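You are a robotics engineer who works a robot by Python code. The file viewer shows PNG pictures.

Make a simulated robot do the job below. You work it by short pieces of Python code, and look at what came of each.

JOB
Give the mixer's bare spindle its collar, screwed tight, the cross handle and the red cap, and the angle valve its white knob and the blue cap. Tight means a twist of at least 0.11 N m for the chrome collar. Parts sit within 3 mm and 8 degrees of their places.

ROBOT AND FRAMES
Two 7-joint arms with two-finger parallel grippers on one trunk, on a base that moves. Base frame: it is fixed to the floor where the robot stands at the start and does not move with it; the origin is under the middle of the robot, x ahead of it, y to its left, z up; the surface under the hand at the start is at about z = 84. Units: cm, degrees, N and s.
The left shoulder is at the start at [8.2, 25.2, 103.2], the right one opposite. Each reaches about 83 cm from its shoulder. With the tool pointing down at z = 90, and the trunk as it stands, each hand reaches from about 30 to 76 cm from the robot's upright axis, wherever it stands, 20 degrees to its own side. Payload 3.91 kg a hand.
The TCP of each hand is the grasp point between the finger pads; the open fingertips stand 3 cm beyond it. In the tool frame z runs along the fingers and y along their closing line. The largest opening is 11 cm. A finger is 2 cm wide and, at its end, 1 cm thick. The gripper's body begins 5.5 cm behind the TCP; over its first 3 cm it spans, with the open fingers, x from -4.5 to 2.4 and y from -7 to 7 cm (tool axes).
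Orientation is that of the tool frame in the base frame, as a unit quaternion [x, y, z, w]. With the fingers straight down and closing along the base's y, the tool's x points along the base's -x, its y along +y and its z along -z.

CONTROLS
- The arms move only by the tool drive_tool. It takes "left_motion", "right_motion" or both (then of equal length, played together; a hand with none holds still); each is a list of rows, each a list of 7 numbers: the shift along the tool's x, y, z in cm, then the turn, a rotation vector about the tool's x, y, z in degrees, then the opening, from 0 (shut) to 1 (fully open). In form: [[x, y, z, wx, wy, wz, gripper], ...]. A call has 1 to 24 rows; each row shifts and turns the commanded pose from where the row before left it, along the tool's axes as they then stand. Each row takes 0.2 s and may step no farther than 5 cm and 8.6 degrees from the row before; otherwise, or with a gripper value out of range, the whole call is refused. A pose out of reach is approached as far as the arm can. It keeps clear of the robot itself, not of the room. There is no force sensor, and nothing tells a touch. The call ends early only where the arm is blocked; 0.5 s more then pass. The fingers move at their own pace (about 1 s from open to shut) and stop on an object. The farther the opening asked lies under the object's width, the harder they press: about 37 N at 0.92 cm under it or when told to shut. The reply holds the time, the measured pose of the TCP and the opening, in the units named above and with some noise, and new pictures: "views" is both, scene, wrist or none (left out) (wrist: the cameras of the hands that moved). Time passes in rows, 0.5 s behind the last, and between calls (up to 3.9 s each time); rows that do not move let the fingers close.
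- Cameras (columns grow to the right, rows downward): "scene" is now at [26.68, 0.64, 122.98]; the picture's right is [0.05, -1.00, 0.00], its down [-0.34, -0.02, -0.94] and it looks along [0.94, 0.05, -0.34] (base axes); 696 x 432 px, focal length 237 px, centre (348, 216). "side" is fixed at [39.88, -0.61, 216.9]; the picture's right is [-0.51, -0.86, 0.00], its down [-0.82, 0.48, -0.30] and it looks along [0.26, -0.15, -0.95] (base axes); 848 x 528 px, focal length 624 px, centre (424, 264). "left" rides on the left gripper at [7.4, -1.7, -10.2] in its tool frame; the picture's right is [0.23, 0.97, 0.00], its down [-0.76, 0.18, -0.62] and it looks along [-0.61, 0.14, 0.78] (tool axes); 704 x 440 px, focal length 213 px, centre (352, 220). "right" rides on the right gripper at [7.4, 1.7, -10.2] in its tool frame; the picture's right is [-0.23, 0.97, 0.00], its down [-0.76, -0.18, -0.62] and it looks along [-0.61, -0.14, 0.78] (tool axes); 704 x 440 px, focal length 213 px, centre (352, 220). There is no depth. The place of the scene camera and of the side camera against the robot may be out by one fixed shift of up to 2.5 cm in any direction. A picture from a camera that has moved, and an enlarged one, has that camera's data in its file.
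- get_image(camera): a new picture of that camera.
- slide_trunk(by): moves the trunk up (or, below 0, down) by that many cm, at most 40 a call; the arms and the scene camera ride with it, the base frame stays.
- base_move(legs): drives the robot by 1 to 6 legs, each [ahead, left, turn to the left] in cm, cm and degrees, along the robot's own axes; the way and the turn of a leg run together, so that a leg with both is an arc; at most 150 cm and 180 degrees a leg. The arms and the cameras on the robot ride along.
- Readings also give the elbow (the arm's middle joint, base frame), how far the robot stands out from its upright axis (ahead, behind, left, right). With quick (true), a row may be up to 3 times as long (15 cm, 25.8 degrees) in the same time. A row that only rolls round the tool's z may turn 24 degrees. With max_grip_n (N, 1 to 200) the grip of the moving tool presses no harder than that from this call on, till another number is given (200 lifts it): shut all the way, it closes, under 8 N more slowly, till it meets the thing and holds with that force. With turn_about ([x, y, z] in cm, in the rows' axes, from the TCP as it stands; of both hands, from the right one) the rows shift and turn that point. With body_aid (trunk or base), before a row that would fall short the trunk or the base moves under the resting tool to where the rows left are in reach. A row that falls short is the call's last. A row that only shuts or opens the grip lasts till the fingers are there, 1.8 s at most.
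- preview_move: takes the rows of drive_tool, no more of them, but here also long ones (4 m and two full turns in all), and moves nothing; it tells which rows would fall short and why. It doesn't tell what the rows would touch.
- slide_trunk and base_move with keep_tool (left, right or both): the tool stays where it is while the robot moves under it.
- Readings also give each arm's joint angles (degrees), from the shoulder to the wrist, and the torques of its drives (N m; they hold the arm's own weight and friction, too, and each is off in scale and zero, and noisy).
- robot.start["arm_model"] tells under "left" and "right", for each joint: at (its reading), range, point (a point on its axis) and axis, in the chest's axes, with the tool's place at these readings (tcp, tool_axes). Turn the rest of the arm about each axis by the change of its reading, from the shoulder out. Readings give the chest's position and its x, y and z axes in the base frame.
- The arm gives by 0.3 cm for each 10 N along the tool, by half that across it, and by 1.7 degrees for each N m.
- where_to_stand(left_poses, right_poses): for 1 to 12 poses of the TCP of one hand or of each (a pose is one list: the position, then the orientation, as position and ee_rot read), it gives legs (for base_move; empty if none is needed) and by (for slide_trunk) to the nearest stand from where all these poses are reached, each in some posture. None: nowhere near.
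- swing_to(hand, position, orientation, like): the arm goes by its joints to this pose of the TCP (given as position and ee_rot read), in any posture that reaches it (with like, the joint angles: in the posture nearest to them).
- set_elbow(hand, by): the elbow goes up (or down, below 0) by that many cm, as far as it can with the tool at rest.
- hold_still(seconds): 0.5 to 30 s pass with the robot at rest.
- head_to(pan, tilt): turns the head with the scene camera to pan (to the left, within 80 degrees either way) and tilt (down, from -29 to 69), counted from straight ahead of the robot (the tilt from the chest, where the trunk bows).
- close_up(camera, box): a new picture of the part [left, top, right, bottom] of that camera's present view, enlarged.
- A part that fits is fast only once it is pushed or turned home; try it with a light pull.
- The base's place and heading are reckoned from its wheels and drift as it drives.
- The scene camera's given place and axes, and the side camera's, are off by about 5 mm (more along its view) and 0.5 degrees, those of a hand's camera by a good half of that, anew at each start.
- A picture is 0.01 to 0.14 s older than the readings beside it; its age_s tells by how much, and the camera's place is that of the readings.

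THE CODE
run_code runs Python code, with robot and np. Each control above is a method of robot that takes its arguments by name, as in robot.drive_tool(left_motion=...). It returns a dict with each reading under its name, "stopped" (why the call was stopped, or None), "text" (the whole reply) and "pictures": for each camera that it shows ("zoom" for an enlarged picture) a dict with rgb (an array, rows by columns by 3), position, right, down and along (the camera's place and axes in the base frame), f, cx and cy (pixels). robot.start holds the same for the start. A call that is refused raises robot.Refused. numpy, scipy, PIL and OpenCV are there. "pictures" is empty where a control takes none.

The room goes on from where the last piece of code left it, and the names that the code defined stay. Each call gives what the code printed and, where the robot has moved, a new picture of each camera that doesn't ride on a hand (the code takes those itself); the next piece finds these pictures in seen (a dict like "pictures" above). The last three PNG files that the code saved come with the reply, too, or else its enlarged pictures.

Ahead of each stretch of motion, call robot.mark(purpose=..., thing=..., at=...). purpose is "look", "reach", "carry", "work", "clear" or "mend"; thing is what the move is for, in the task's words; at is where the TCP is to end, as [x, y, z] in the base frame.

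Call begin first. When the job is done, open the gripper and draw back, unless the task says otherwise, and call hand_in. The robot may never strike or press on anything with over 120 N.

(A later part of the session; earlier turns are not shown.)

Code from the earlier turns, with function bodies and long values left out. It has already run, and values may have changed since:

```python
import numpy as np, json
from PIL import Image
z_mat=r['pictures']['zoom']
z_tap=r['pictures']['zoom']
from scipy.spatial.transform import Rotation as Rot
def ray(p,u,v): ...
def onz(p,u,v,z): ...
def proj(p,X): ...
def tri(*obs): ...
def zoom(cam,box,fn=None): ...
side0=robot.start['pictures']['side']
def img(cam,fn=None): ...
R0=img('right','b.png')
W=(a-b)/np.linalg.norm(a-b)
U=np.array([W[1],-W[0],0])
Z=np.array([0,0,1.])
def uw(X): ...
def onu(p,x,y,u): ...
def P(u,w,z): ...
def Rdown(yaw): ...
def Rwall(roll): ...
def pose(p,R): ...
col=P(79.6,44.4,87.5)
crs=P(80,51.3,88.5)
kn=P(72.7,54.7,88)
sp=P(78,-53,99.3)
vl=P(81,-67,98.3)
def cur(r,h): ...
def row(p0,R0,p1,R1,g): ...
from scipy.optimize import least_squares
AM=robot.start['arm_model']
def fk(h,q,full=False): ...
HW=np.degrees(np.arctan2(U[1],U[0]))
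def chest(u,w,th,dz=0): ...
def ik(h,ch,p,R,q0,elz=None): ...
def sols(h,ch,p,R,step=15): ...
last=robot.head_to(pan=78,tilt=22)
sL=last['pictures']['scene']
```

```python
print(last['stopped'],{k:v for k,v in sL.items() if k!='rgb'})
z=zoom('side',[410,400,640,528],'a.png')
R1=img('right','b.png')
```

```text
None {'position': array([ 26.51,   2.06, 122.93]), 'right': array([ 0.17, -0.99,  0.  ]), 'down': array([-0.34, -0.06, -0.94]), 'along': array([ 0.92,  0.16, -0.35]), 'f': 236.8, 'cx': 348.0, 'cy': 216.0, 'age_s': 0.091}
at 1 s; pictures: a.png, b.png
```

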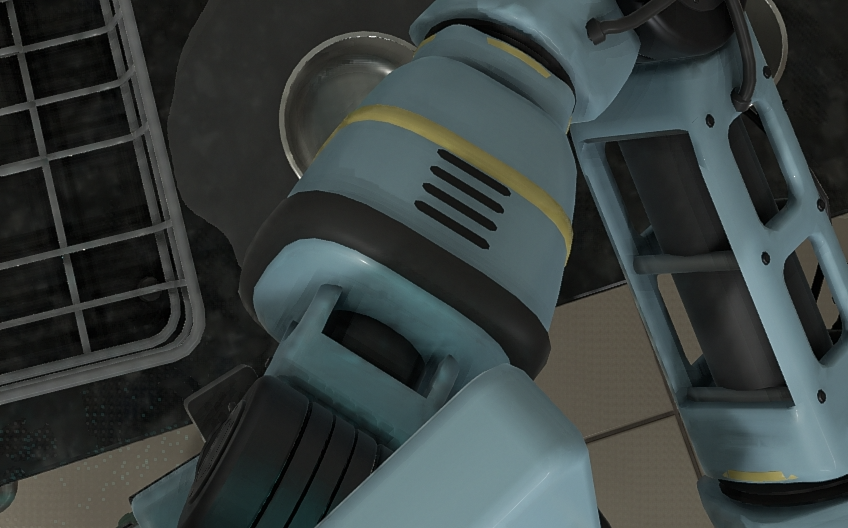

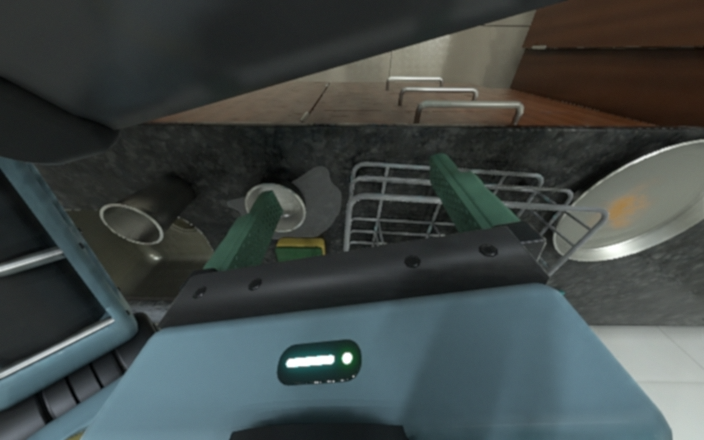

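```python
from scipy.spatial.transform import Slerp
from scipy.interpolate import PchipInterpolator
H='right'
def path_rows(p0,R0,g0,wps,v=4.0,wv=7.5,ease=True,nmin=2):
    """wps: list of (p,R,g). One smooth path through them, cut into rows."""
    ps=[np.array(p0,float)]+[np.array(w[0],float) for w in wps]; Rs=[R0]+[w[1] for w in wps]; gs=[g0]+[w[2] for w in wps]
    ts=[0]
    for i in range(1,len(ps)):
        ang=np.degrees(Rot.from_matrix(Rs[i-1].T@Rs[i]).magnitude())
        ts.append(ts[-1]+max(np.linalg.norm(ps[i]-ps[i-1])/v,ang/wv,1e-3))
    ts=np.array(ts); f=PchipInterpolator(ts,np.array(ps)) if len(ps)>2 else (lambda t: ps[0]+(ps[1]-ps[0])*t/ts[1])
    sl=Slerp(ts,Rot.from_matrix(np.array(Rs)))
    n=max(nmin,int(np.ceil(ts[-1])))
    while True:
        wts=np.ones(n+(2 if ease and n>2 else 0))
        if ease and n>2: wts[[0,-1]]=0.35; wts[[1,-2]]=0.75
        tt=np.minimum(np.cumsum(wts)/wts.sum()*ts[-1],ts[-1])
        rows=[];pp,RR=ps[0],R0
        for t in tt:
            p=f(t);R=sl(t).as_matrix(); rows.append(row(pp,RR,p,R,np.interp(t,ts,gs))); pp,RR=p,R
        a=np.array(rows)
        if np.linalg.norm(a[:,:3],axis=1).max()<4.95 and np.linalg.norm(a[:,3:6],axis=1).max()<8.55: return rows
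        n+=1
G=1.0
def rep(r):
    p,R=cur(r,H)
    print('t',r['clock'],'stop',r['stopped'],'| uwz',uw(p),'open',r[H+'_opening'],'| q',np.array(r[H+'_joint angles']).round(),'elbow',uw(r[H+'_elbow']).round(1),'| tq',r[H+'_joint torques'],'| base',r['robot x, y, heading'])
    extra=[l for l in r['text'].split('\n') if l.split(':')[0] not in robot.start]
    if extra: print('  ',extra)
def drive(rows,**kw):
    global last,G
    for i in range(0,len(rows),24):
        last=robot.drive_tool(**{H+'_motion':rows[i:i+24]},**kw); G=rows[i:i+24][-1][6]
        if last['stopped']: break
    rep(last); return last
def plan(wps,**kw):
    p,R=cur(last,H); return path_rows(p,R,G,wps,**kw)
def prev(rows):
    print(len(rows),'rows:',robot.preview_move(**{H+'_motion':rows[:24]})['text'])
def basepose(r=None):
    x,y,h=(r or last)['robot x, y, heading']; return np.array([x,y,0.]),Rot.from_euler('z',h,degrees=True).as_matrix()
def from_stand(stand,p,R):
    """pose that the hand must have now so that it is at (p,R) once the base is at stand (u,w,th)"""
    Rs=Rot.from_euler('z',stand[2]+HW,degrees=True).as_matrix(); b,Rb=basepose()
    return b+Rb@Rs.T@(p-P(stand[0],stand[1],0)), Rb@Rs.T@R
PICK=(-0.5,26,60)
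pc,Rc=from_stand(PICK,P(63,41,104),Rdown(HW+15))
print(pc,uw(pc))
p0,R0_=cur(last,H)
rows=plan([(p0+[7,-10,-0.7],Rdown(-10),0.85),(pc,Rc,0.48)])
prev(rows)
for s in sols('right',chest(0,0,14.1),pc,Rc): print('  ',s[0],s[1].round(),s[2].round())
print('bottle',uw(tri((sL,581,235),(side0,484,201))[0]))
```

```text
[ 44.17 -47.57 104.  ] [ 54.57 -35.16 104.  ]
14 rows: every row is in reach
   45 [  29.  140.   -3.   98.  -41.   76. -132.] [ 25. -42. 128.]
   60 [  28.  129.    8.   98.  -52.   85. -124.] [ 26. -46. 124.]
   75 [  23.  118.   22.   98.  -61.   95. -118.] [ 27. -49. 119.]
   90 [   7.  109.   47.   98.  -70.  105. -113.] [ 29. -50. 114.]
   105 [ 152.   75.  -89.   98.  -78.  117. -109.] [ 32. -50. 109.]
   105 [ -28.  105.   91.   98.  -78.  117. -109.] [ 32. -50. 109.]
   120 [ 118.   71.  -46.   98.  -86.  128. -107.] [ 35. -49. 104.]
   135 [ 103.   62.  -22.   98.  -96.  140. -108.] [ 38. -46. 100.]
bottle [ 82.98 -15.97 103.15]
at 1 s; pictures: scene, side
```

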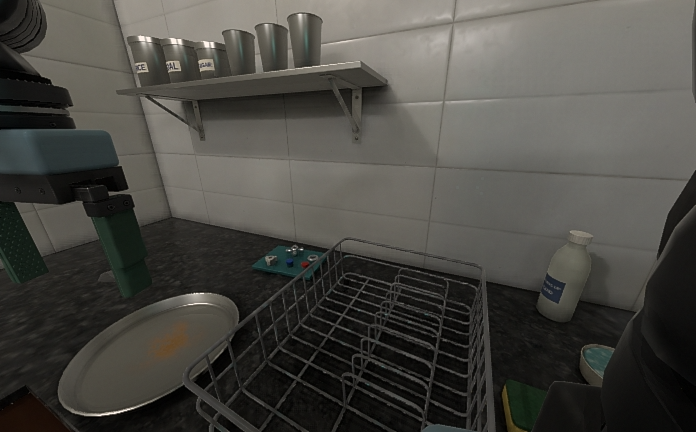

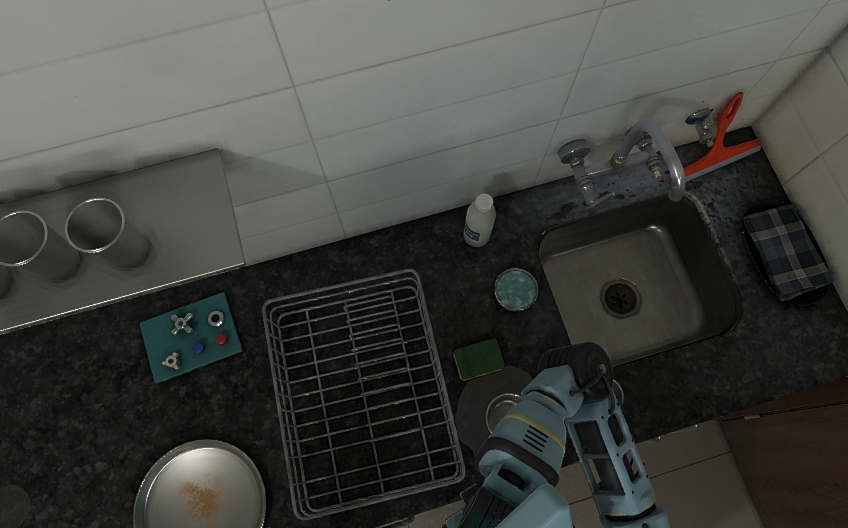

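```python
def tilt(R,deg): # lean the fingers toward the wall
    return Rot.from_rotvec(-W*np.radians(deg)).as_matrix()@R
print(tilt(Rdown(HW+15),20)[:,2]@U)
pc,Rc=from_stand(PICK,P(66,42,103),tilt(Rdown(HW+15),20))
rows=plan([(p0+[7,-10,-0.7],Rdown(-8),0.85),(pc,Rc,0.48)])
prev(rows)
robot.mark(purpose='reach',thing='chrome collar',at=pc.tolist())
drive(rows)
R2=img('right','a.png')
robot.mark(purpose='look',thing='room on the left for the turn',at=pc.tolist())
last=robot.head_to(pan=75,tilt=22); rep(last); print(last['head pan, tilt'],last['stands out'])
sL=last['pictures']['scene']
for X in [(-31,65,127),(-38,65,127),(-3,77,110),(-20,66,84),(-40,66,84)]:
    print(X,proj(sL,P(*X)))
```

```text
0.3420201433256686
15 rows: every row is in reach
t 4.7 stop None | uwz [ 57.36 -36.54 103.08] open 5.27 | q [ 145.   75.  -83.  106.  -99.  114. -111.] elbow [ 31.9 -50.4 107.3] | tq [9.81, -4.34, 7.39, -0.58, -0.16, 0.18, -0.03] | base [-0.4, 0.08, -0.2]
   ["right joints allow a turn about the tool's z of: [280.0, -60.0]"]
t 6.5 stop None | uwz [ 57.34 -36.51 103.09] open 5.27 | q [ 145.   75.  -83.  106.  -99.  114. -111.] elbow [ 31.9 -50.4 107.3] | tq [10.21, -4.78, 7.18, -1.37, -0.21, 0.17, -0.07] | base [-0.4, 0.08, -0.2]
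[75.0, 22.1] [51.2, 31.7, 54.8, 63.3]
(-31, 65, 127) [98.44 94.  ]
(-38, 65, 127) [59.92 93.96]
(-3, 77, 110) [278.15 172.21]
(-20, 66, 84) [211.83 281.92]
(-40, 66, 84) [133.21 282.53]
at 6 s; pictures: scene, side, a.png
```

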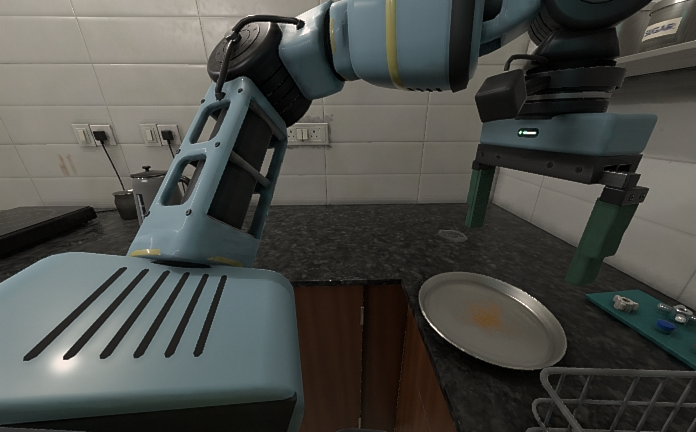

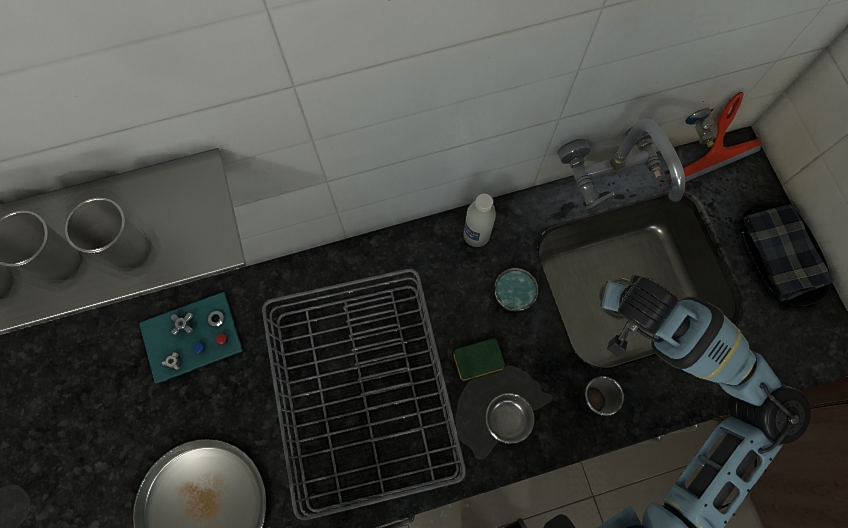

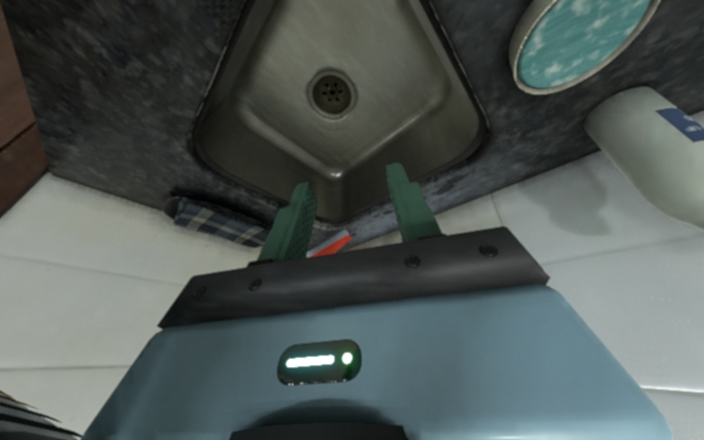

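```python
robot.mark(purpose='look',thing="mixer's spindle and angle valve",at=pc.tolist())
last=robot.head_to(pan=-58,tilt=24); print(last['head pan, tilt'])
sT=last['pictures']['scene']
c=proj(sT,P(80,-53,102)); print(c,proj(sT,vl))
zT=zoom('scene',[c[0]-70,c[1]-55,c[0]+70,c[1]+32],'a.png')
```

```text
[-57.9, 24.1]
[334.7  178.52] [361.94 180.91]
at 9 s; pictures: scene, side, a.png
```

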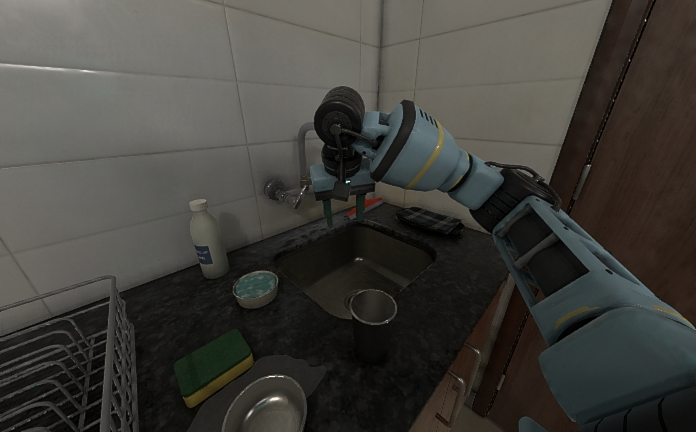

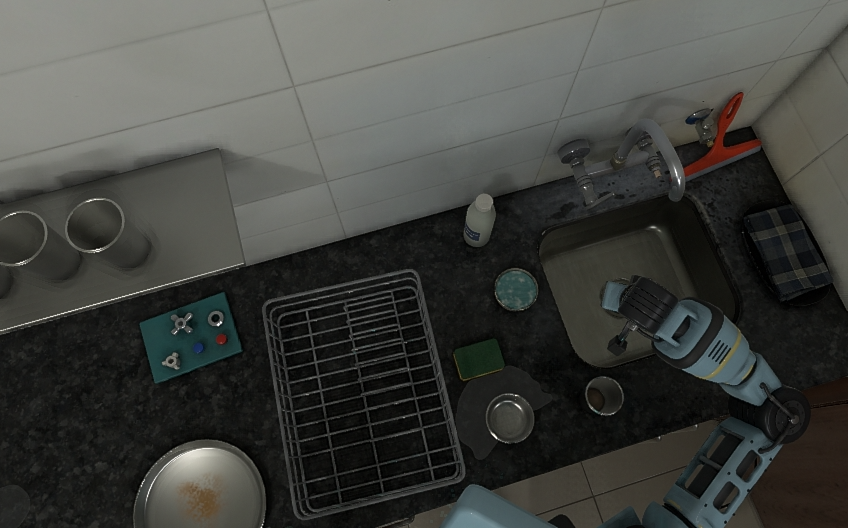

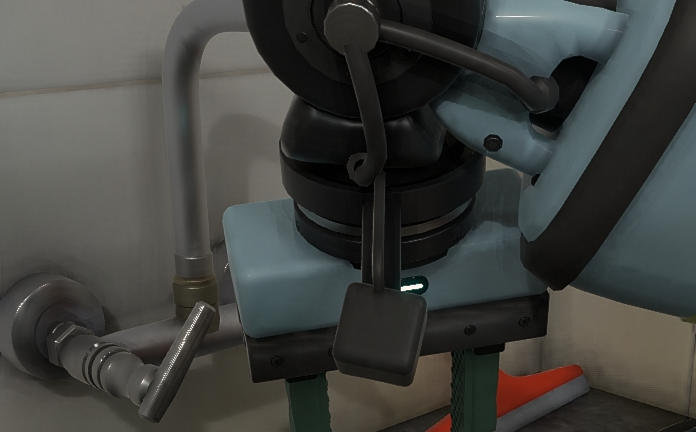

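```python
def stand(r=None):
    x,y,h=(r or last)['robot x, y, heading']; a=uw([x,y,0]); return np.array([a[0],a[1],h-HW])
def legs_to(st,n=2,frm=None,comp=1.0):
    s0=stand() if frm is None else np.array(frm,float); st=np.array(st,float); out=[]
    for i in range(n):
        a=s0+(st-s0)*i/n; b=s0+(st-s0)*(i+1)/n; dth=np.radians(b[2]-a[2]); ang=np.radians(a[2])+comp*dth/2
        d=b[:2]-a[:2]; k=1/np.sinc(dth/2/np.pi)
        out.append([float(k*(np.cos(ang)*d[0]+np.sin(ang)*d[1])),float(k*(-np.sin(ang)*d[0]+np.cos(ang)*d[1])),float(np.degrees(dth))])
    return out
mid=(stand()+np.array(PICK))/2; mid[0]=-1.5
lg=legs_to(mid,1); print(stand(),mid,lg)
robot.mark(purpose='reach',thing='chrome collar',at=P(66,42,103).tolist())
last=robot.base_move(legs=lg); rep(last); print(stand())
```

```text
[-0.41 -0.02 14.12] [-1.5  12.99 37.06] [[4.665537388576867, 12.288239857388282, 22.939359249790623]]
t 11.1 stop None | uwz [ 65.95   2.43 103.16] open 5.27 | q [ 145.   75.  -83.  106.  -99.  114. -111.] elbow [ 48.  -20.3 107.9] | tq [10.01, -5.24, 7.12, -1.16, -0.25, 0.22, 0.0] | base [2.22, 13.61, 23.7]
[-1.22 13.74 38.02]
at 11 s; pictures: scene, side
```

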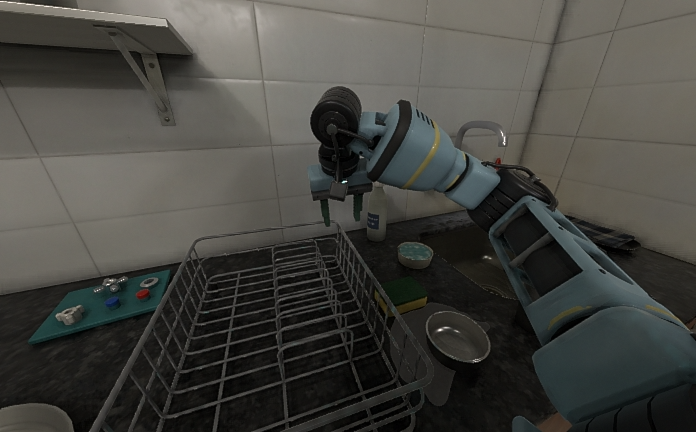

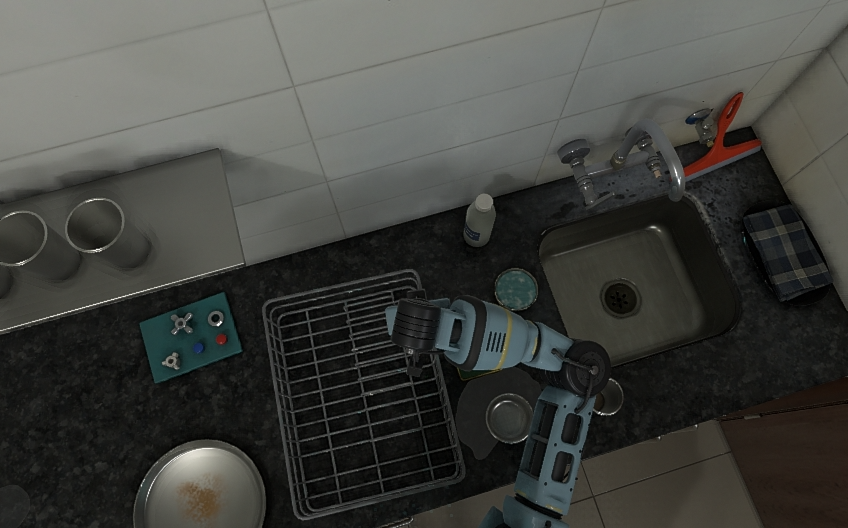

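```python
sM=last['pictures']['scene']
zS=zoom('scene',[435,112,535,174],'a.png')
zP=zoom('scene',[50,262,166,334],'b.png')
print(uw(tri((sM,503,146),(z_tap,520,408))[0]),tri((sM,503,146),(z_tap,520,408))[1])
print(uw(tri((sM,466,124),(z_tap,395,125))[0]),tri((sM,466,124),(z_tap,395,125))[1])
print('spout base',uw(tri((zT,196,265),(z_tap,312,248))[0]),tri((zT,196,265),(z_tap,312,248))[1])
print('lever tip',uw(tri((zT,205,310),(z_tap,292,390))[0]),tri((zT,205,310),(z_tap,292,390))[1])
print('bracket',uw(onu(sM,168,122,90.5)), uw(onu(sM,150,52,90.5)))
```

```text
[ 70.45 -46.71 113.1 ] [0.61, 0.61]
[ 83.64 -44.37 118.24] [0.07, 0.07]
spout base [ 84.97 -45.23 102.95] [0.39, 0.39]
lever tip [ 77.73 -41.14 102.51] [0.58, 0.58]
bracket [ 90.5   36.71 119.7 ] [ 90.5   36.33 133.14]
at 11 s; pictures: a.png, b.png
```

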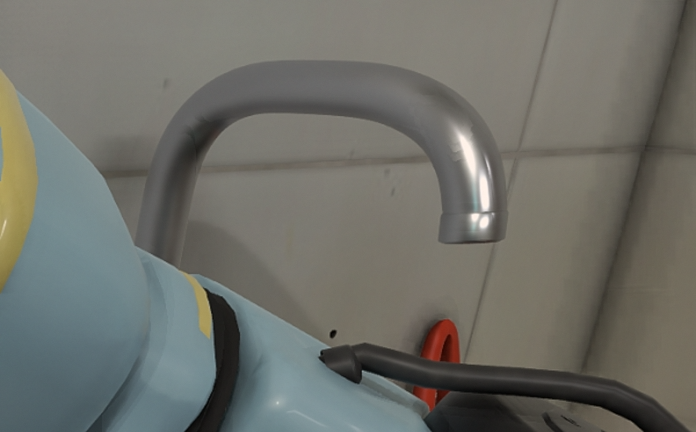

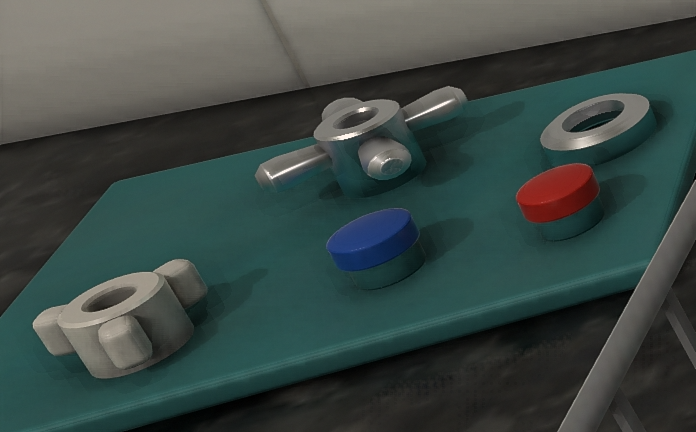

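```python
lg=legs_to(PICK,1); print(lg)
last=robot.base_move(legs=lg); rep(last); print(stand())
sP=last['pictures']['scene']
```

```text
[[9.786338707930916, 7.550155132928225, 21.978718499581248]]
t 13.0 stop None | uwz [ 65.72  40.94 103.06] open 5.27 | q [ 145.   75.  -83.  106.  -99.  114. -111.] elbow [ 58.   13.2 107.6] | tq [9.8, -4.65, 6.82, -1.03, -0.29, 0.1, -0.02] | base [5.83, 24.92, 45.6]
[-0.52 25.59 59.92]
at 13 s; pictures: scene, side
```

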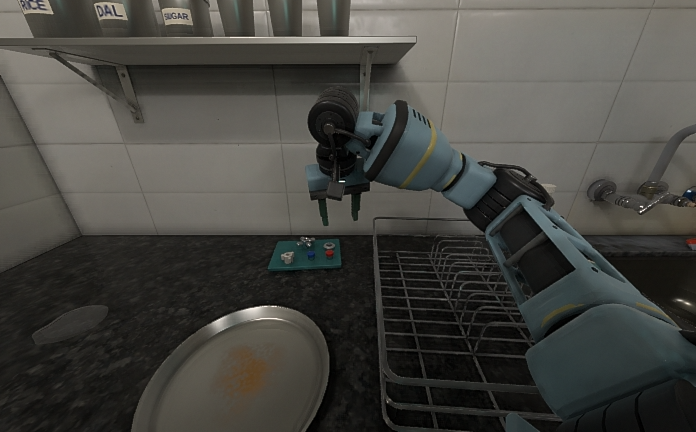

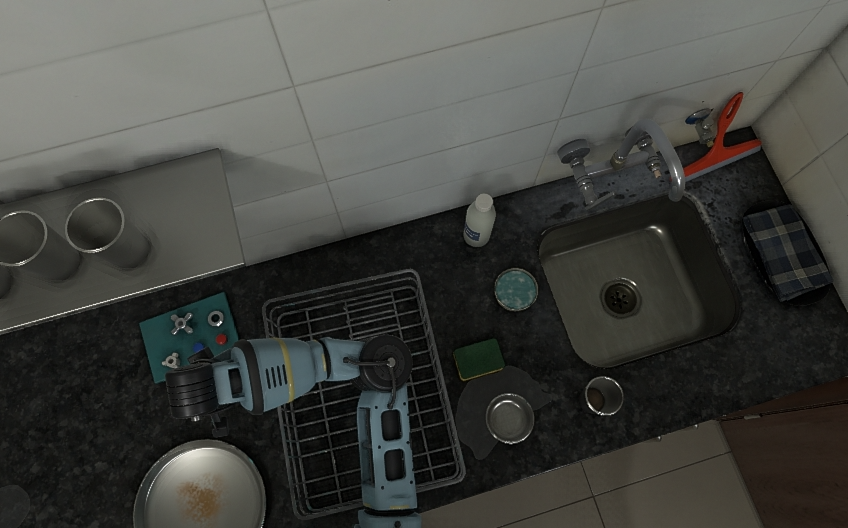

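```python
zP2=zoom('scene',[275,228,345,272],'a.png')
R3=img('right','b.png')
c=proj(R3,P(77,48,86)); print(c)
zH=zoom('right',[c[0]-100,c[1]-62,c[0]+100,c[1]+62],'c.png')
```

```text
[398.86 158.26]
at 13 s; pictures: a.png, b.png, c.png
```

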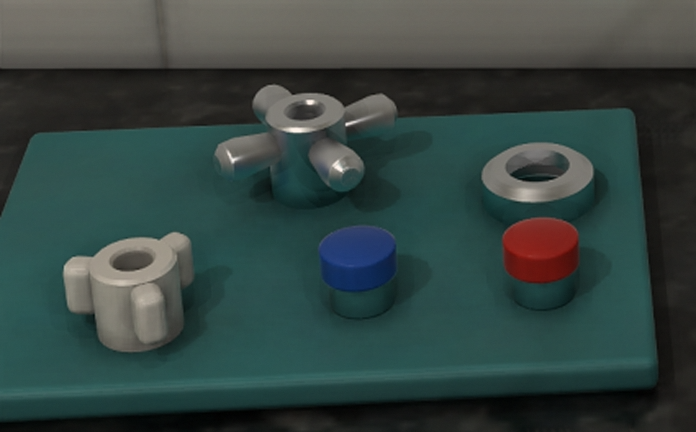

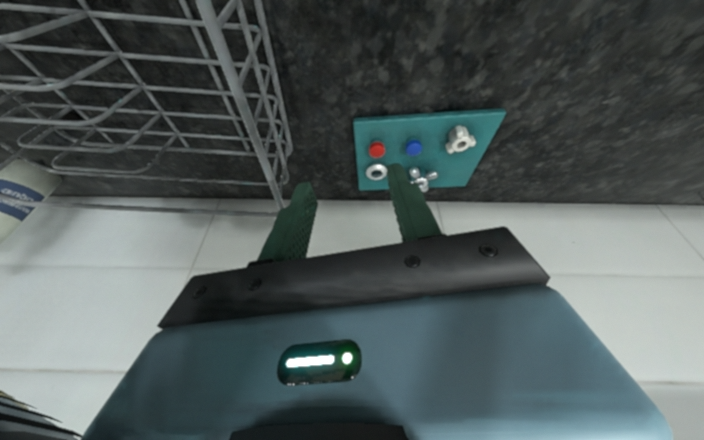

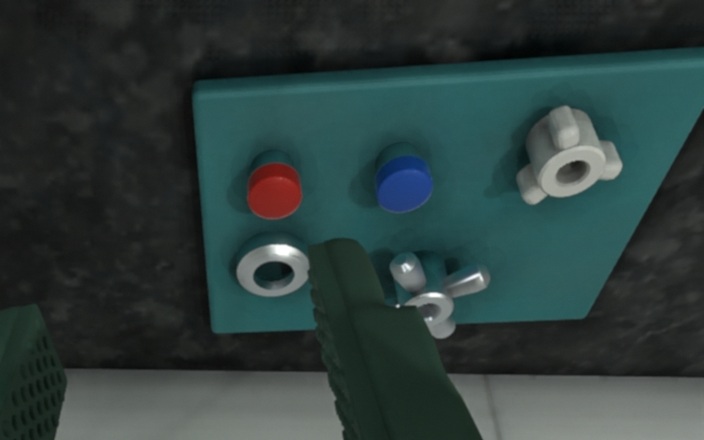

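```python
pts={'collar':((537,161),(273,275),(523,182)),'red':((541,237),(275,196),(551,284)),'blue':((357,245),(405,190),(441,325)),'knob':((132,259),(572,172),(309,388)),'cross':((305,109),(428,312),(355,207))}
EST={}
for n,(a,b,c) in pts.items():
    X,e=tri((zP2,*a),(zH,*b)); X2,e2=tri((zH,*b),(z_mat,*c)); X3,e3=tri((zP2,*a),(zH,*b),(z_mat,*c)); EST[n]=X3
    print(n,uw(X),e,'|',uw(X2),e2,'|',uw(X3),e3)
X,e=tri((zP2,655,372),(zH,197,92),(z_mat,648,338)); print('mat corner',uw(X),e)
X,e=tri((zP2,632,110),(zH,215,330),(z_mat,562,62)); print('mat corner',uw(X),e)
Rg=Rdown(HW+15)
p0,R0_=cur(last,H)
ph=EST['collar']+[0,0,6.5]
rows=plan([(P(76,43.7,98),tilt(Rg,4),0.48),(ph,Rg,0.48)])
prev(rows)
prev(plan([(P(76,43.7,98),tilt(Rg,4),0.48),(ph,Rg,0.48),(ph-[0,0,5],Rg,0.48)]))
```

```text
collar [82.97 46.23 83.49] [0.65, 0.65] | [79.94 44.46 86.11] [0.65, 0.65] | [80.43 45.29 85.17] [1.25, 0.53, 1.23]
red [77.3  45.52 84.3 ] [0.6, 0.6] | [74.88 43.9  86.8 ] [0.63, 0.63] | [75.43 44.72 85.63] [1.15, 0.55, 1.16]
blue [77.53 51.22 83.58] [0.52, 0.52] | [74.07 48.63 87.44] [0.59, 0.59] | [74.93 49.86 85.58] [1.24, 0.57, 1.25]
knob [76.24 57.85 83.73] [0.39, 0.39] | [72.57 54.1  88.29] [0.45, 0.45] | [73.62 55.89 85.85] [1.3, 0.56, 1.3]
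cross [85.51 54.52 83.62] [0.41, 0.41] | [80.03 51.14 88.17] [0.62, 0.62] | [80.79 52.35 86.75] [1.33, 0.59, 1.32]
mat corner [72.61 41.47 83.07] [0.99, 0.6, 1.03]
mat corner [85.89 42.85 83.97] [1.16, 0.55, 1.22]
7 rows: every row is in reach
9 rows: every row is in reach
at 13 s; pictures: scene, side
```

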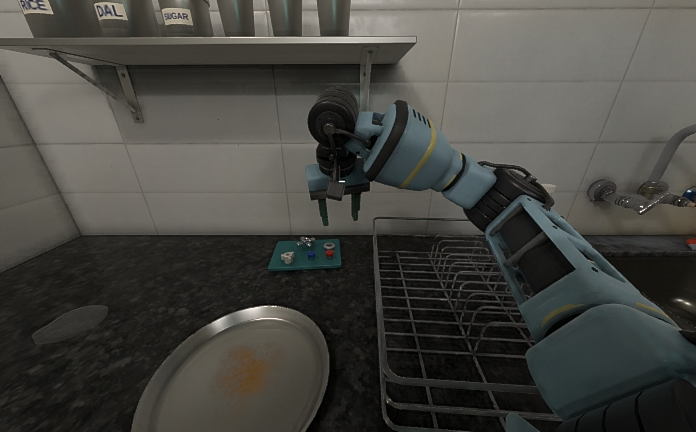

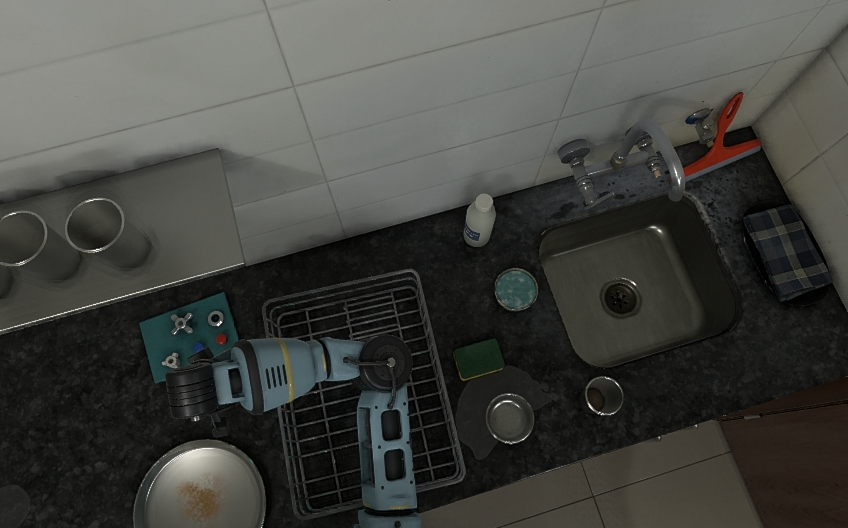

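```python
ph=P(80,44.7,93.5)
rows=plan([(P(76,43.7,98.5),tilt(Rg,4),0.48),(ph,Rg,0.48)])
robot.mark(purpose='reach',thing='chrome collar',at=P(80,44.7,88).tolist())
drive(rows)
R4=img('right','a.png')
c=proj(R4,P(78,48.5,86)); print(c)
zH2=zoom('right',[c[0]-130,c[1]-81,c[0]+130,c[1]+81],'b.png')
zP3=zoom('scene',[285,200,385,262],'c.png')
```

```text
t 14.9 stop None | uwz [79.97 44.79 93.38] open 5.27 | q [ 132.   59.  -85.   50.  -95.  102. -145.] elbow [ 58.7  23.3 106.5] | tq [15.44, -1.79, 5.78, 0.31, -0.04, 0.09, 0.01] | base [5.84, 24.95, 45.6]
   ["right joints allow a turn about the tool's z of: [310.0, -20.0]"]
[401.42 140.  ]
at 15 s; pictures: scene, side, a.png, b.png, c.png
```

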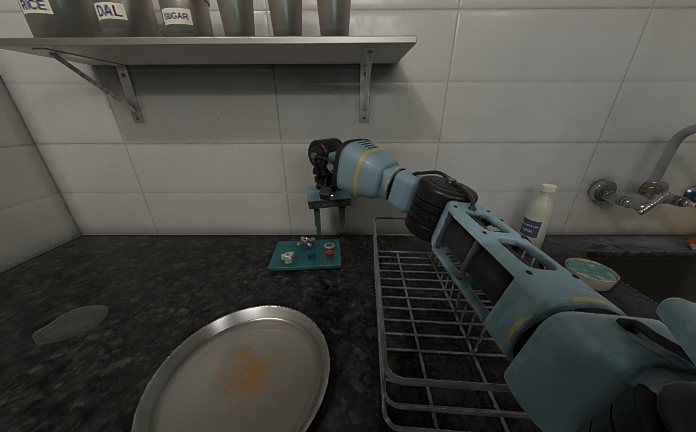

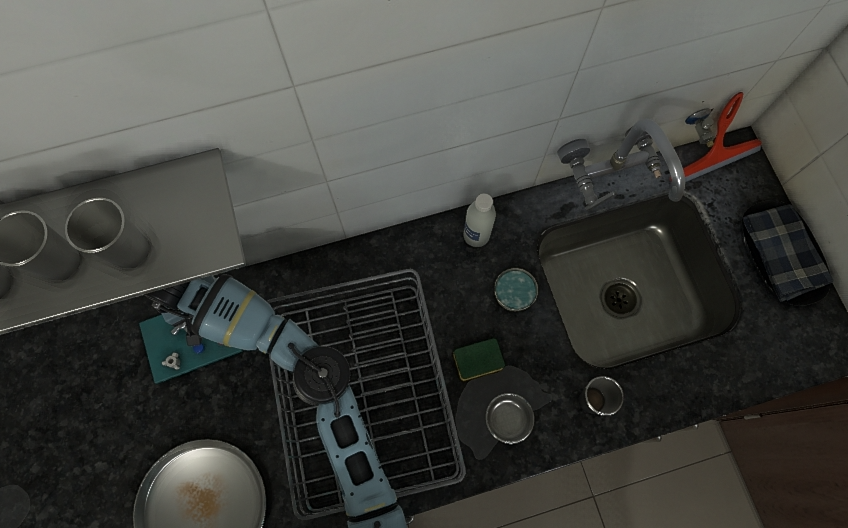

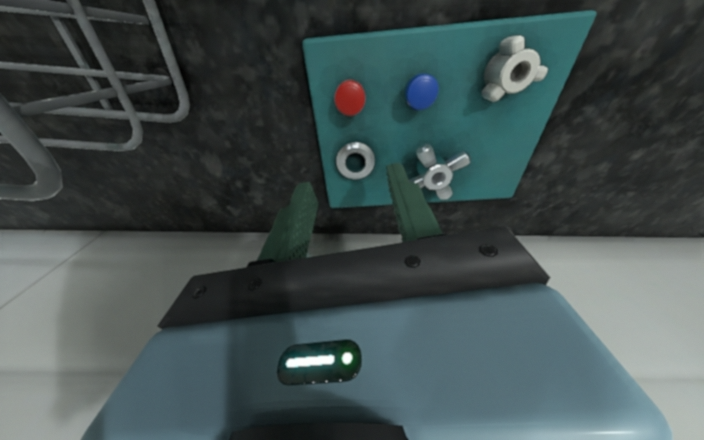

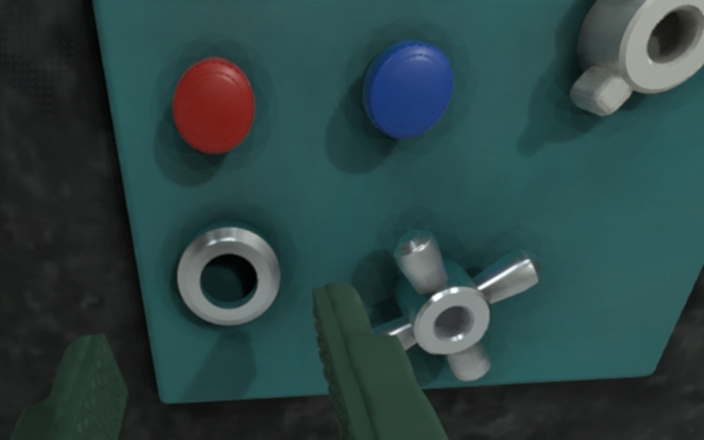

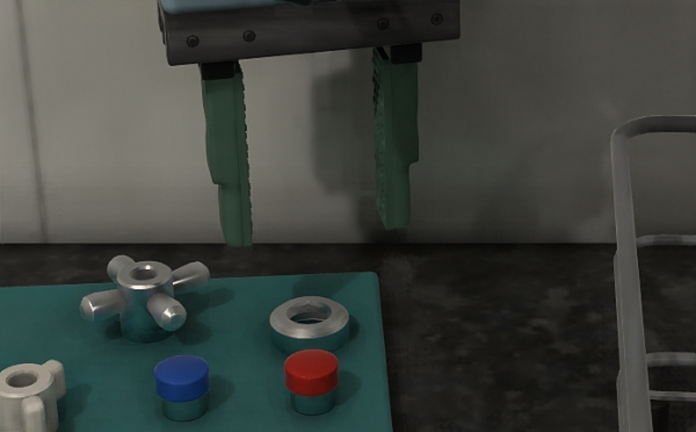

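```python
pts={'collar':((273,275),(229,281)),'red':((275,196),(214,108)),'blue':((405,190),(413,92)),'cross':((428,312),(453,322)),'knob':((572,172),(677,36)),'matc':((215,330),(163,401)),'matc2':((586,318),(653,373))}
for n,(a,b) in pts.items():
    X,e=tri((zH,*a),(zH2,*b)); print(n,uw(X),e); EST[n]=X
from PIL import ImageDraw
def overlay(p,fn,polys=(),pts=(),scale=1.5):
    im=Image.fromarray(p['rgb']).resize((int(p['rgb'].shape[1]*scale),int(p['rgb'].shape[0]*scale)),Image.LANCZOS); d=ImageDraw.Draw(im)
    cols=['yellow','cyan','magenta','lime','orange','white','red']
    for i,pl in enumerate(polys):
        q=[tuple((proj(p,X))*scale) for X in pl]; d.line(q,fill=cols[i%7],width=1)
    for X in pts:
        x,y=proj(p,X)*scale; d.line([x-5,y,x+5,y],fill='yellow'); d.line([x,y-5,x,y+5],fill='yellow')
    im.save(fn)
def circ(c,n,r,k=48):
    n=np.array(n,float); a=np.cross(n,[0.3,0.5,0.8]); a/=np.linalg.norm(a); b=np.cross(n,a)
    return [np.array(c)+r*(np.cos(t)*a+np.sin(t)*b) for t in np.linspace(0,2*np.pi,k+1)]
def fingers(r):
    p,R=cur(r,H); o=r[H+'_opening']/2; out=[]
    for s in (-1,1):
        out.append([p+R@np.array(v) for v in [(1,s*o,-2),(1,s*o,3),(-1,s*o,3),(-1,s*o,-2),(-1,s*o,3),(-1,s*(o+1),3),(1,s*(o+1),3),(1,s*o,3)]])
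    return out
zH3=zoom('right',[280,130,430,224])
overlay(zH3,'a.png',fingers(last)+[circ(EST['collar'],Z,0.95),circ(EST['collar']-[0,0,0.3],Z,1.7)])
overlay(zP3,'b.png',fingers(last)+[circ(EST['collar'],Z,0.95),circ(EST['collar']-[0,0,0.3],Z,1.7)])
```

```text
collar [79.81 44.95 86.52] [0.09, 0.09]
red [75.03 44.38 86.96] [0.12, 0.12]
blue [74.53 49.32 86.94] [0.11, 0.11]
cross [80.29 51.74 87.92] [0.17, 0.17]
knob [73.17 55.06 87.27] [0.1, 0.1]
matc [85.27 42.68 85.26] [0.11, 0.11]
matc2 [83.62 61.22 85.  ] [0.17, 0.17]
at 15 s; pictures: a.png, b.png
```

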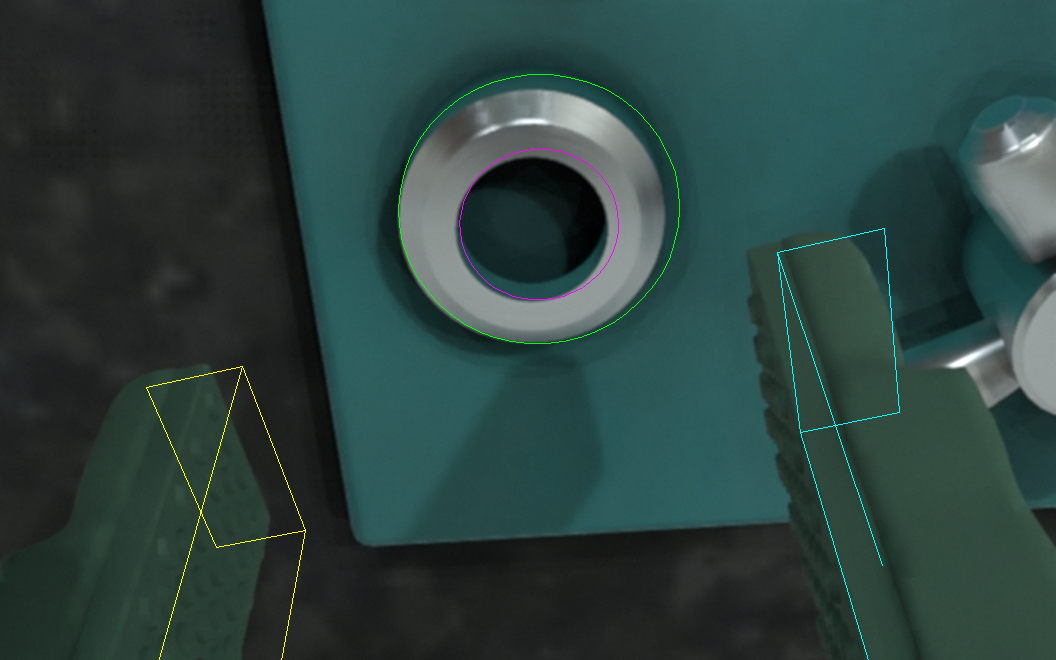

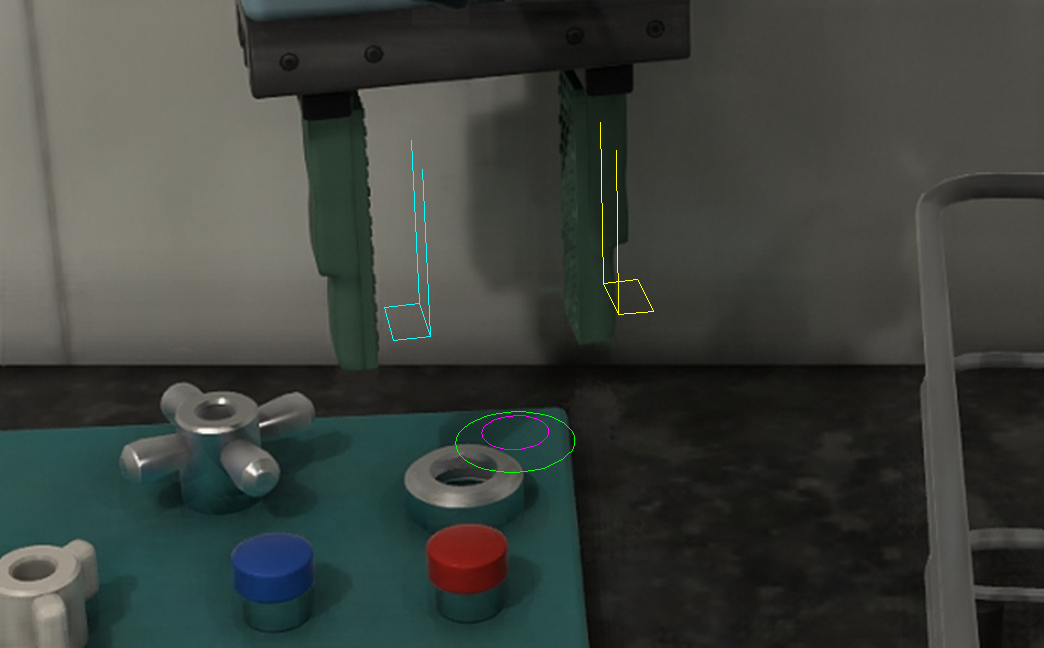

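```python
HC_R=np.array([[-0.23,0.97,0.],[-0.76,-0.18,-0.62],[-0.61,-0.14,0.78]])
HOFF=np.array([0.32,0.03,0.0])  # right, down, along
def fixh(p):
    q=dict(p); q['position']=np.array(p['position'])+HOFF[0]*np.array(p['right'])+HOFF[1]*np.array(p['down'])+HOFF[2]*np.array(p['along']); return q
def shifted(p,d):
    q=dict(p); q['position']=np.array(p['position'])+d; return q
def shift_for(p,obs): # obs: list of (X,(u,v)); shift across the view that makes them agree
    ds=[]
    for X,uv in obs:
        o,d=ray(p,*uv); e=np.array(X)-o; ds.append(e-d*(e@d))
    return np.mean(ds,0)
pt,Rt=cur(last,H); o=last['right_opening']/2
ds=shift_for(zP3,[(pt+Rt@np.array([1,o,3]),(378/1.5,368/1.5)),(pt+Rt@np.array([1,-o,3]),(580/1.5,344/1.5))]); print(uw(ds))
pts={'collar':((273,275),(229,281),(309,311)),'red':((275,196),(214,108),(311,363)),'blue':((405,190),(413,92),(182,369)),'cross':((428,312),(453,322),(144,272)),'knob':((572,172),(677,36),(22,379)),'matc':((215,330),(163,401),(376,273))}
for n,(a,b,c) in pts.items():
    X,e=tri((fixh(zH),*a),(fixh(zH2),*b)); X2,e2=tri((fixh(zH2),*b),(shifted(zP3,ds),*c)); print(n,uw(X),e,uw(X2),e2); EST[n]=X2
cc=EST['collar']
polys=[circ(cc,Z,0.9),circ(cc-[0,0,0.3],Z,1.62),circ(cc-[0,0,1.3],Z,1.62)]
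overlay(fixh(zH3),'a.png',fingers(last)+polys)
z=zoom('scene',[308,228,352,256]); overlay(shifted(z,ds),'b.png',polys)
```

```text
[ 0.52 -1.22  0.69]
collar [79.82 45.27 86.53] [0.09, 0.09] [79.96 45.2  86.27] [0.0, 0.0]
red [75.04 44.7  86.98] [0.12, 0.12] [75.1  44.59 86.79] [0.0, 0.0]
blue [74.54 49.64 86.96] [0.11, 0.11] [74.58 49.64 86.72] [0.04, 0.04]
cross [80.3  52.06 87.93] [0.17, 0.17] [80.43 52.15 87.71] [0.15, 0.15]
knob [73.18 55.39 87.29] [0.11, 0.11] [73.2  55.62 86.95] [0.12, 0.12]
matc [85.29 43.   85.28] [0.11, 0.11] [85.61 42.8  84.94] [0.07, 0.07]
at 15 s; pictures: a.png, b.png
```

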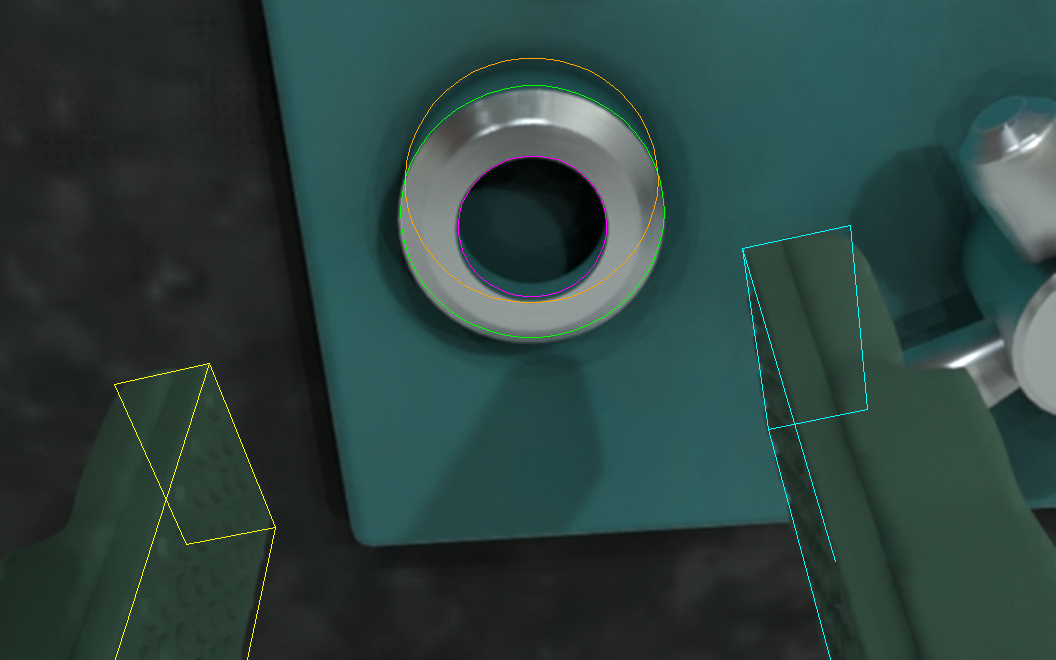

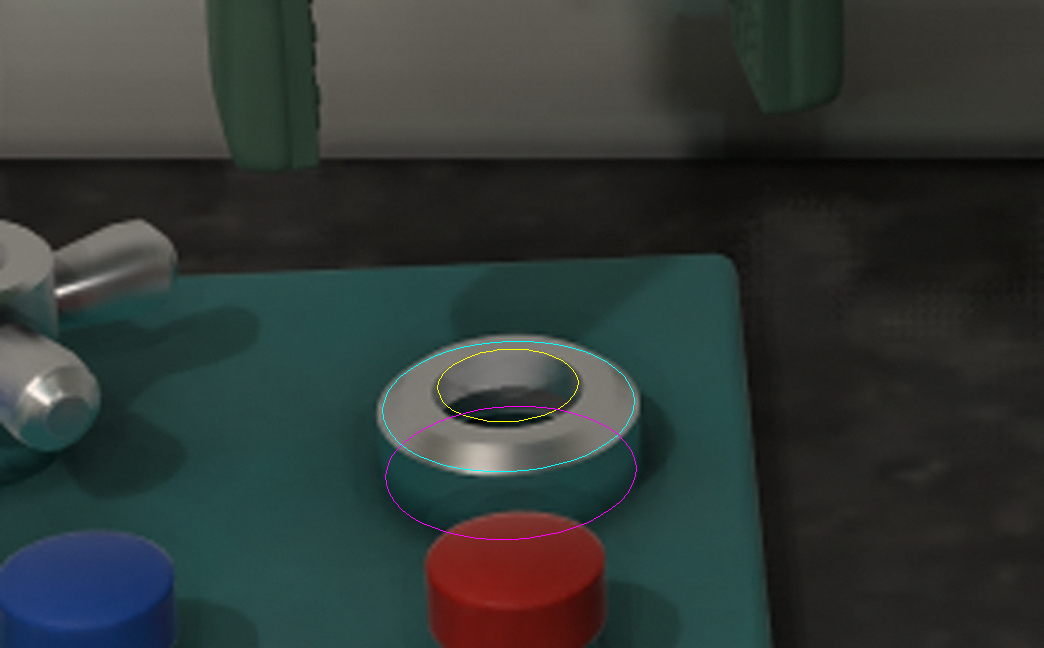

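```python
pg=P(79.92,45.22,88.2)
robot.mark(purpose='reach',thing='chrome collar',at=pg.tolist())
drive(plan([(pg+[0,0,2.5],Rg,0.46),(pg,Rg,0.44)],v=2.0))
zH4=zoom('right',[280,150,430,244])
pt,Rt=cur(last,H)
overlay(fixh(zH4),'a.png',fingers(last)+[circ(cc,Z,0.9),circ(cc-[0,0,0.3],Z,1.65)],[pt+Rt[:,2]*(pt[2]-cc[2])])
z=zoom('scene',[303,224,357,258],'b.png')
```

```text
t 16.5 stop None | uwz [79.75 45.24 88.43] open 4.86 | q [ 126.   60.  -85.   52.  -93.   96. -143.] elbow [ 58.6  23.1 104.3] | tq [14.99, -0.4, 6.06, 0.64, 0.05, 0.19, -0.01] | base [5.84, 24.95, 45.6]
   ["right joints allow a turn about the tool's z of: [310.0, -30.0]"]
at 17 s; pictures: scene, side, a.png, b.png
```

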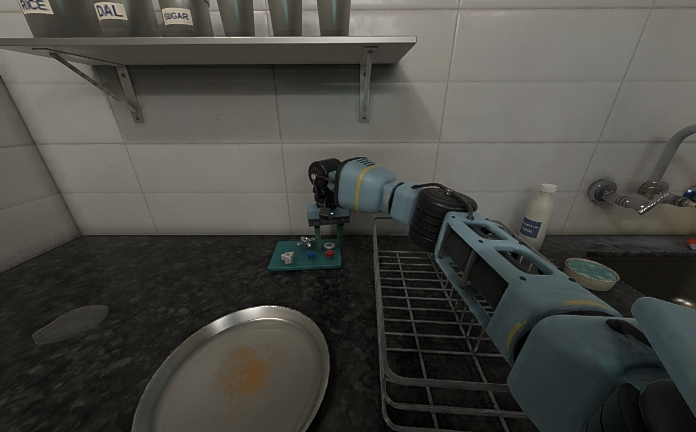

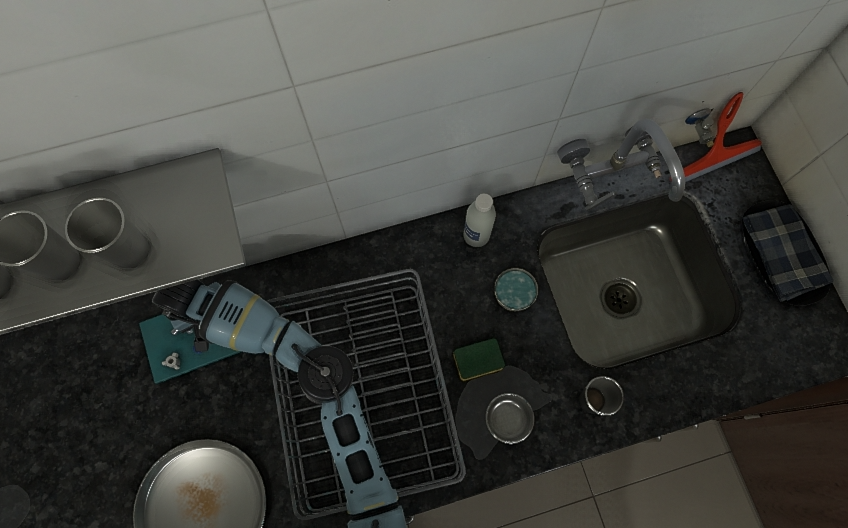

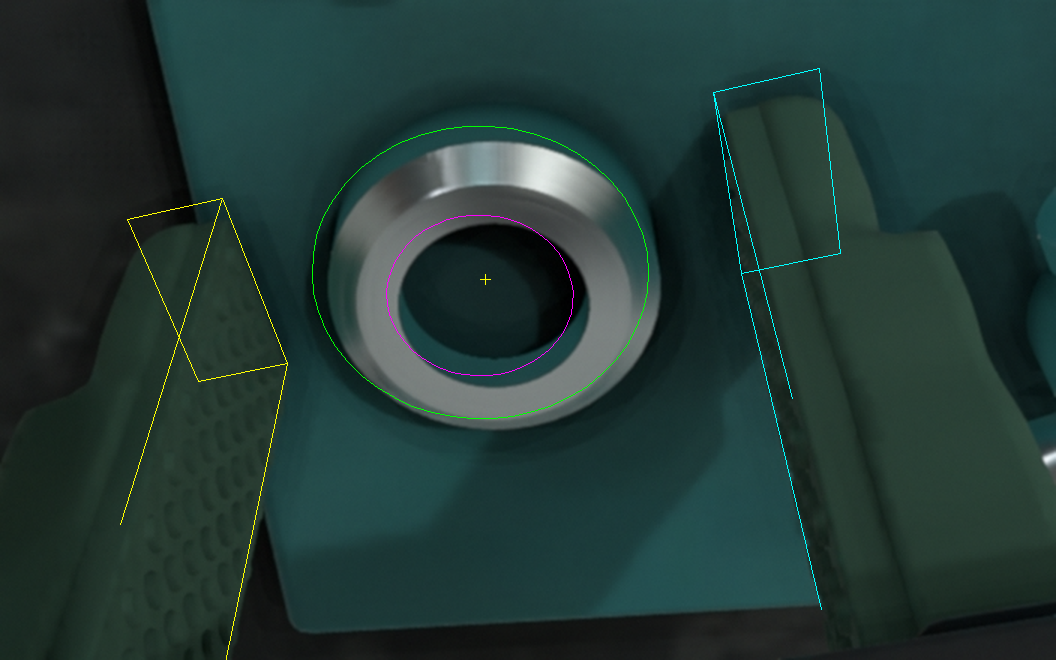

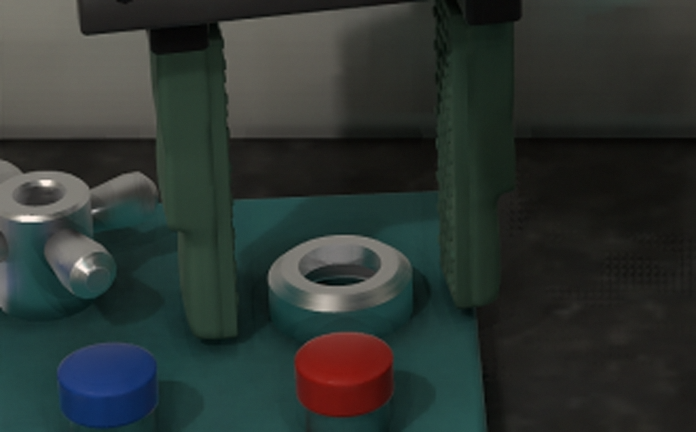

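```python
r=robot.get_image(camera='right'); print(r.keys(), r['text'])
r=robot.close_up(camera='right',box=[280,150,430,244]); print(r.keys())
def camR(p): return np.array([p['right'],p['down'],p['along']]).T
ps,Rs=cur(robot.start,'right')
Ms=[];Os=[]
for p in (R0,R1):
    Ms.append(Rs.T@camR(p)); Os.append(Rs.T@(np.array(p['position'])-ps))
print(Ms[0],Os)
for i in range(4):
    p=img('right'); print(p['position'],np.round(p['along'],4).tolist())
```

```text
dict_keys(['stopped', 'text', 'taken', 'pictures']) taken
dict_keys(['stopped', 'text', '4.68 times; it has an f, cx and cy of its own', 'pictures'])
[[-0.22 -0.76 -0.61]
 [ 0.97 -0.17 -0.14]
 [ 0.   -0.62  0.78]] [array([  7.32,   1.69, -10.29]), array([  7.32,   1.69, -10.29])]
[81.22 25.58 98.73] [0.6093, -0.1337, -0.7816]
[81.22 25.58 98.73] [0.6093, -0.1337, -0.7816]
[81.22 25.58 98.73] [0.6093, -0.1337, -0.7816]
[81.22 25.58 98.73] [0.6093, -0.1337, -0.7816]
at 17 s; pictures: 069_zoom.png
```

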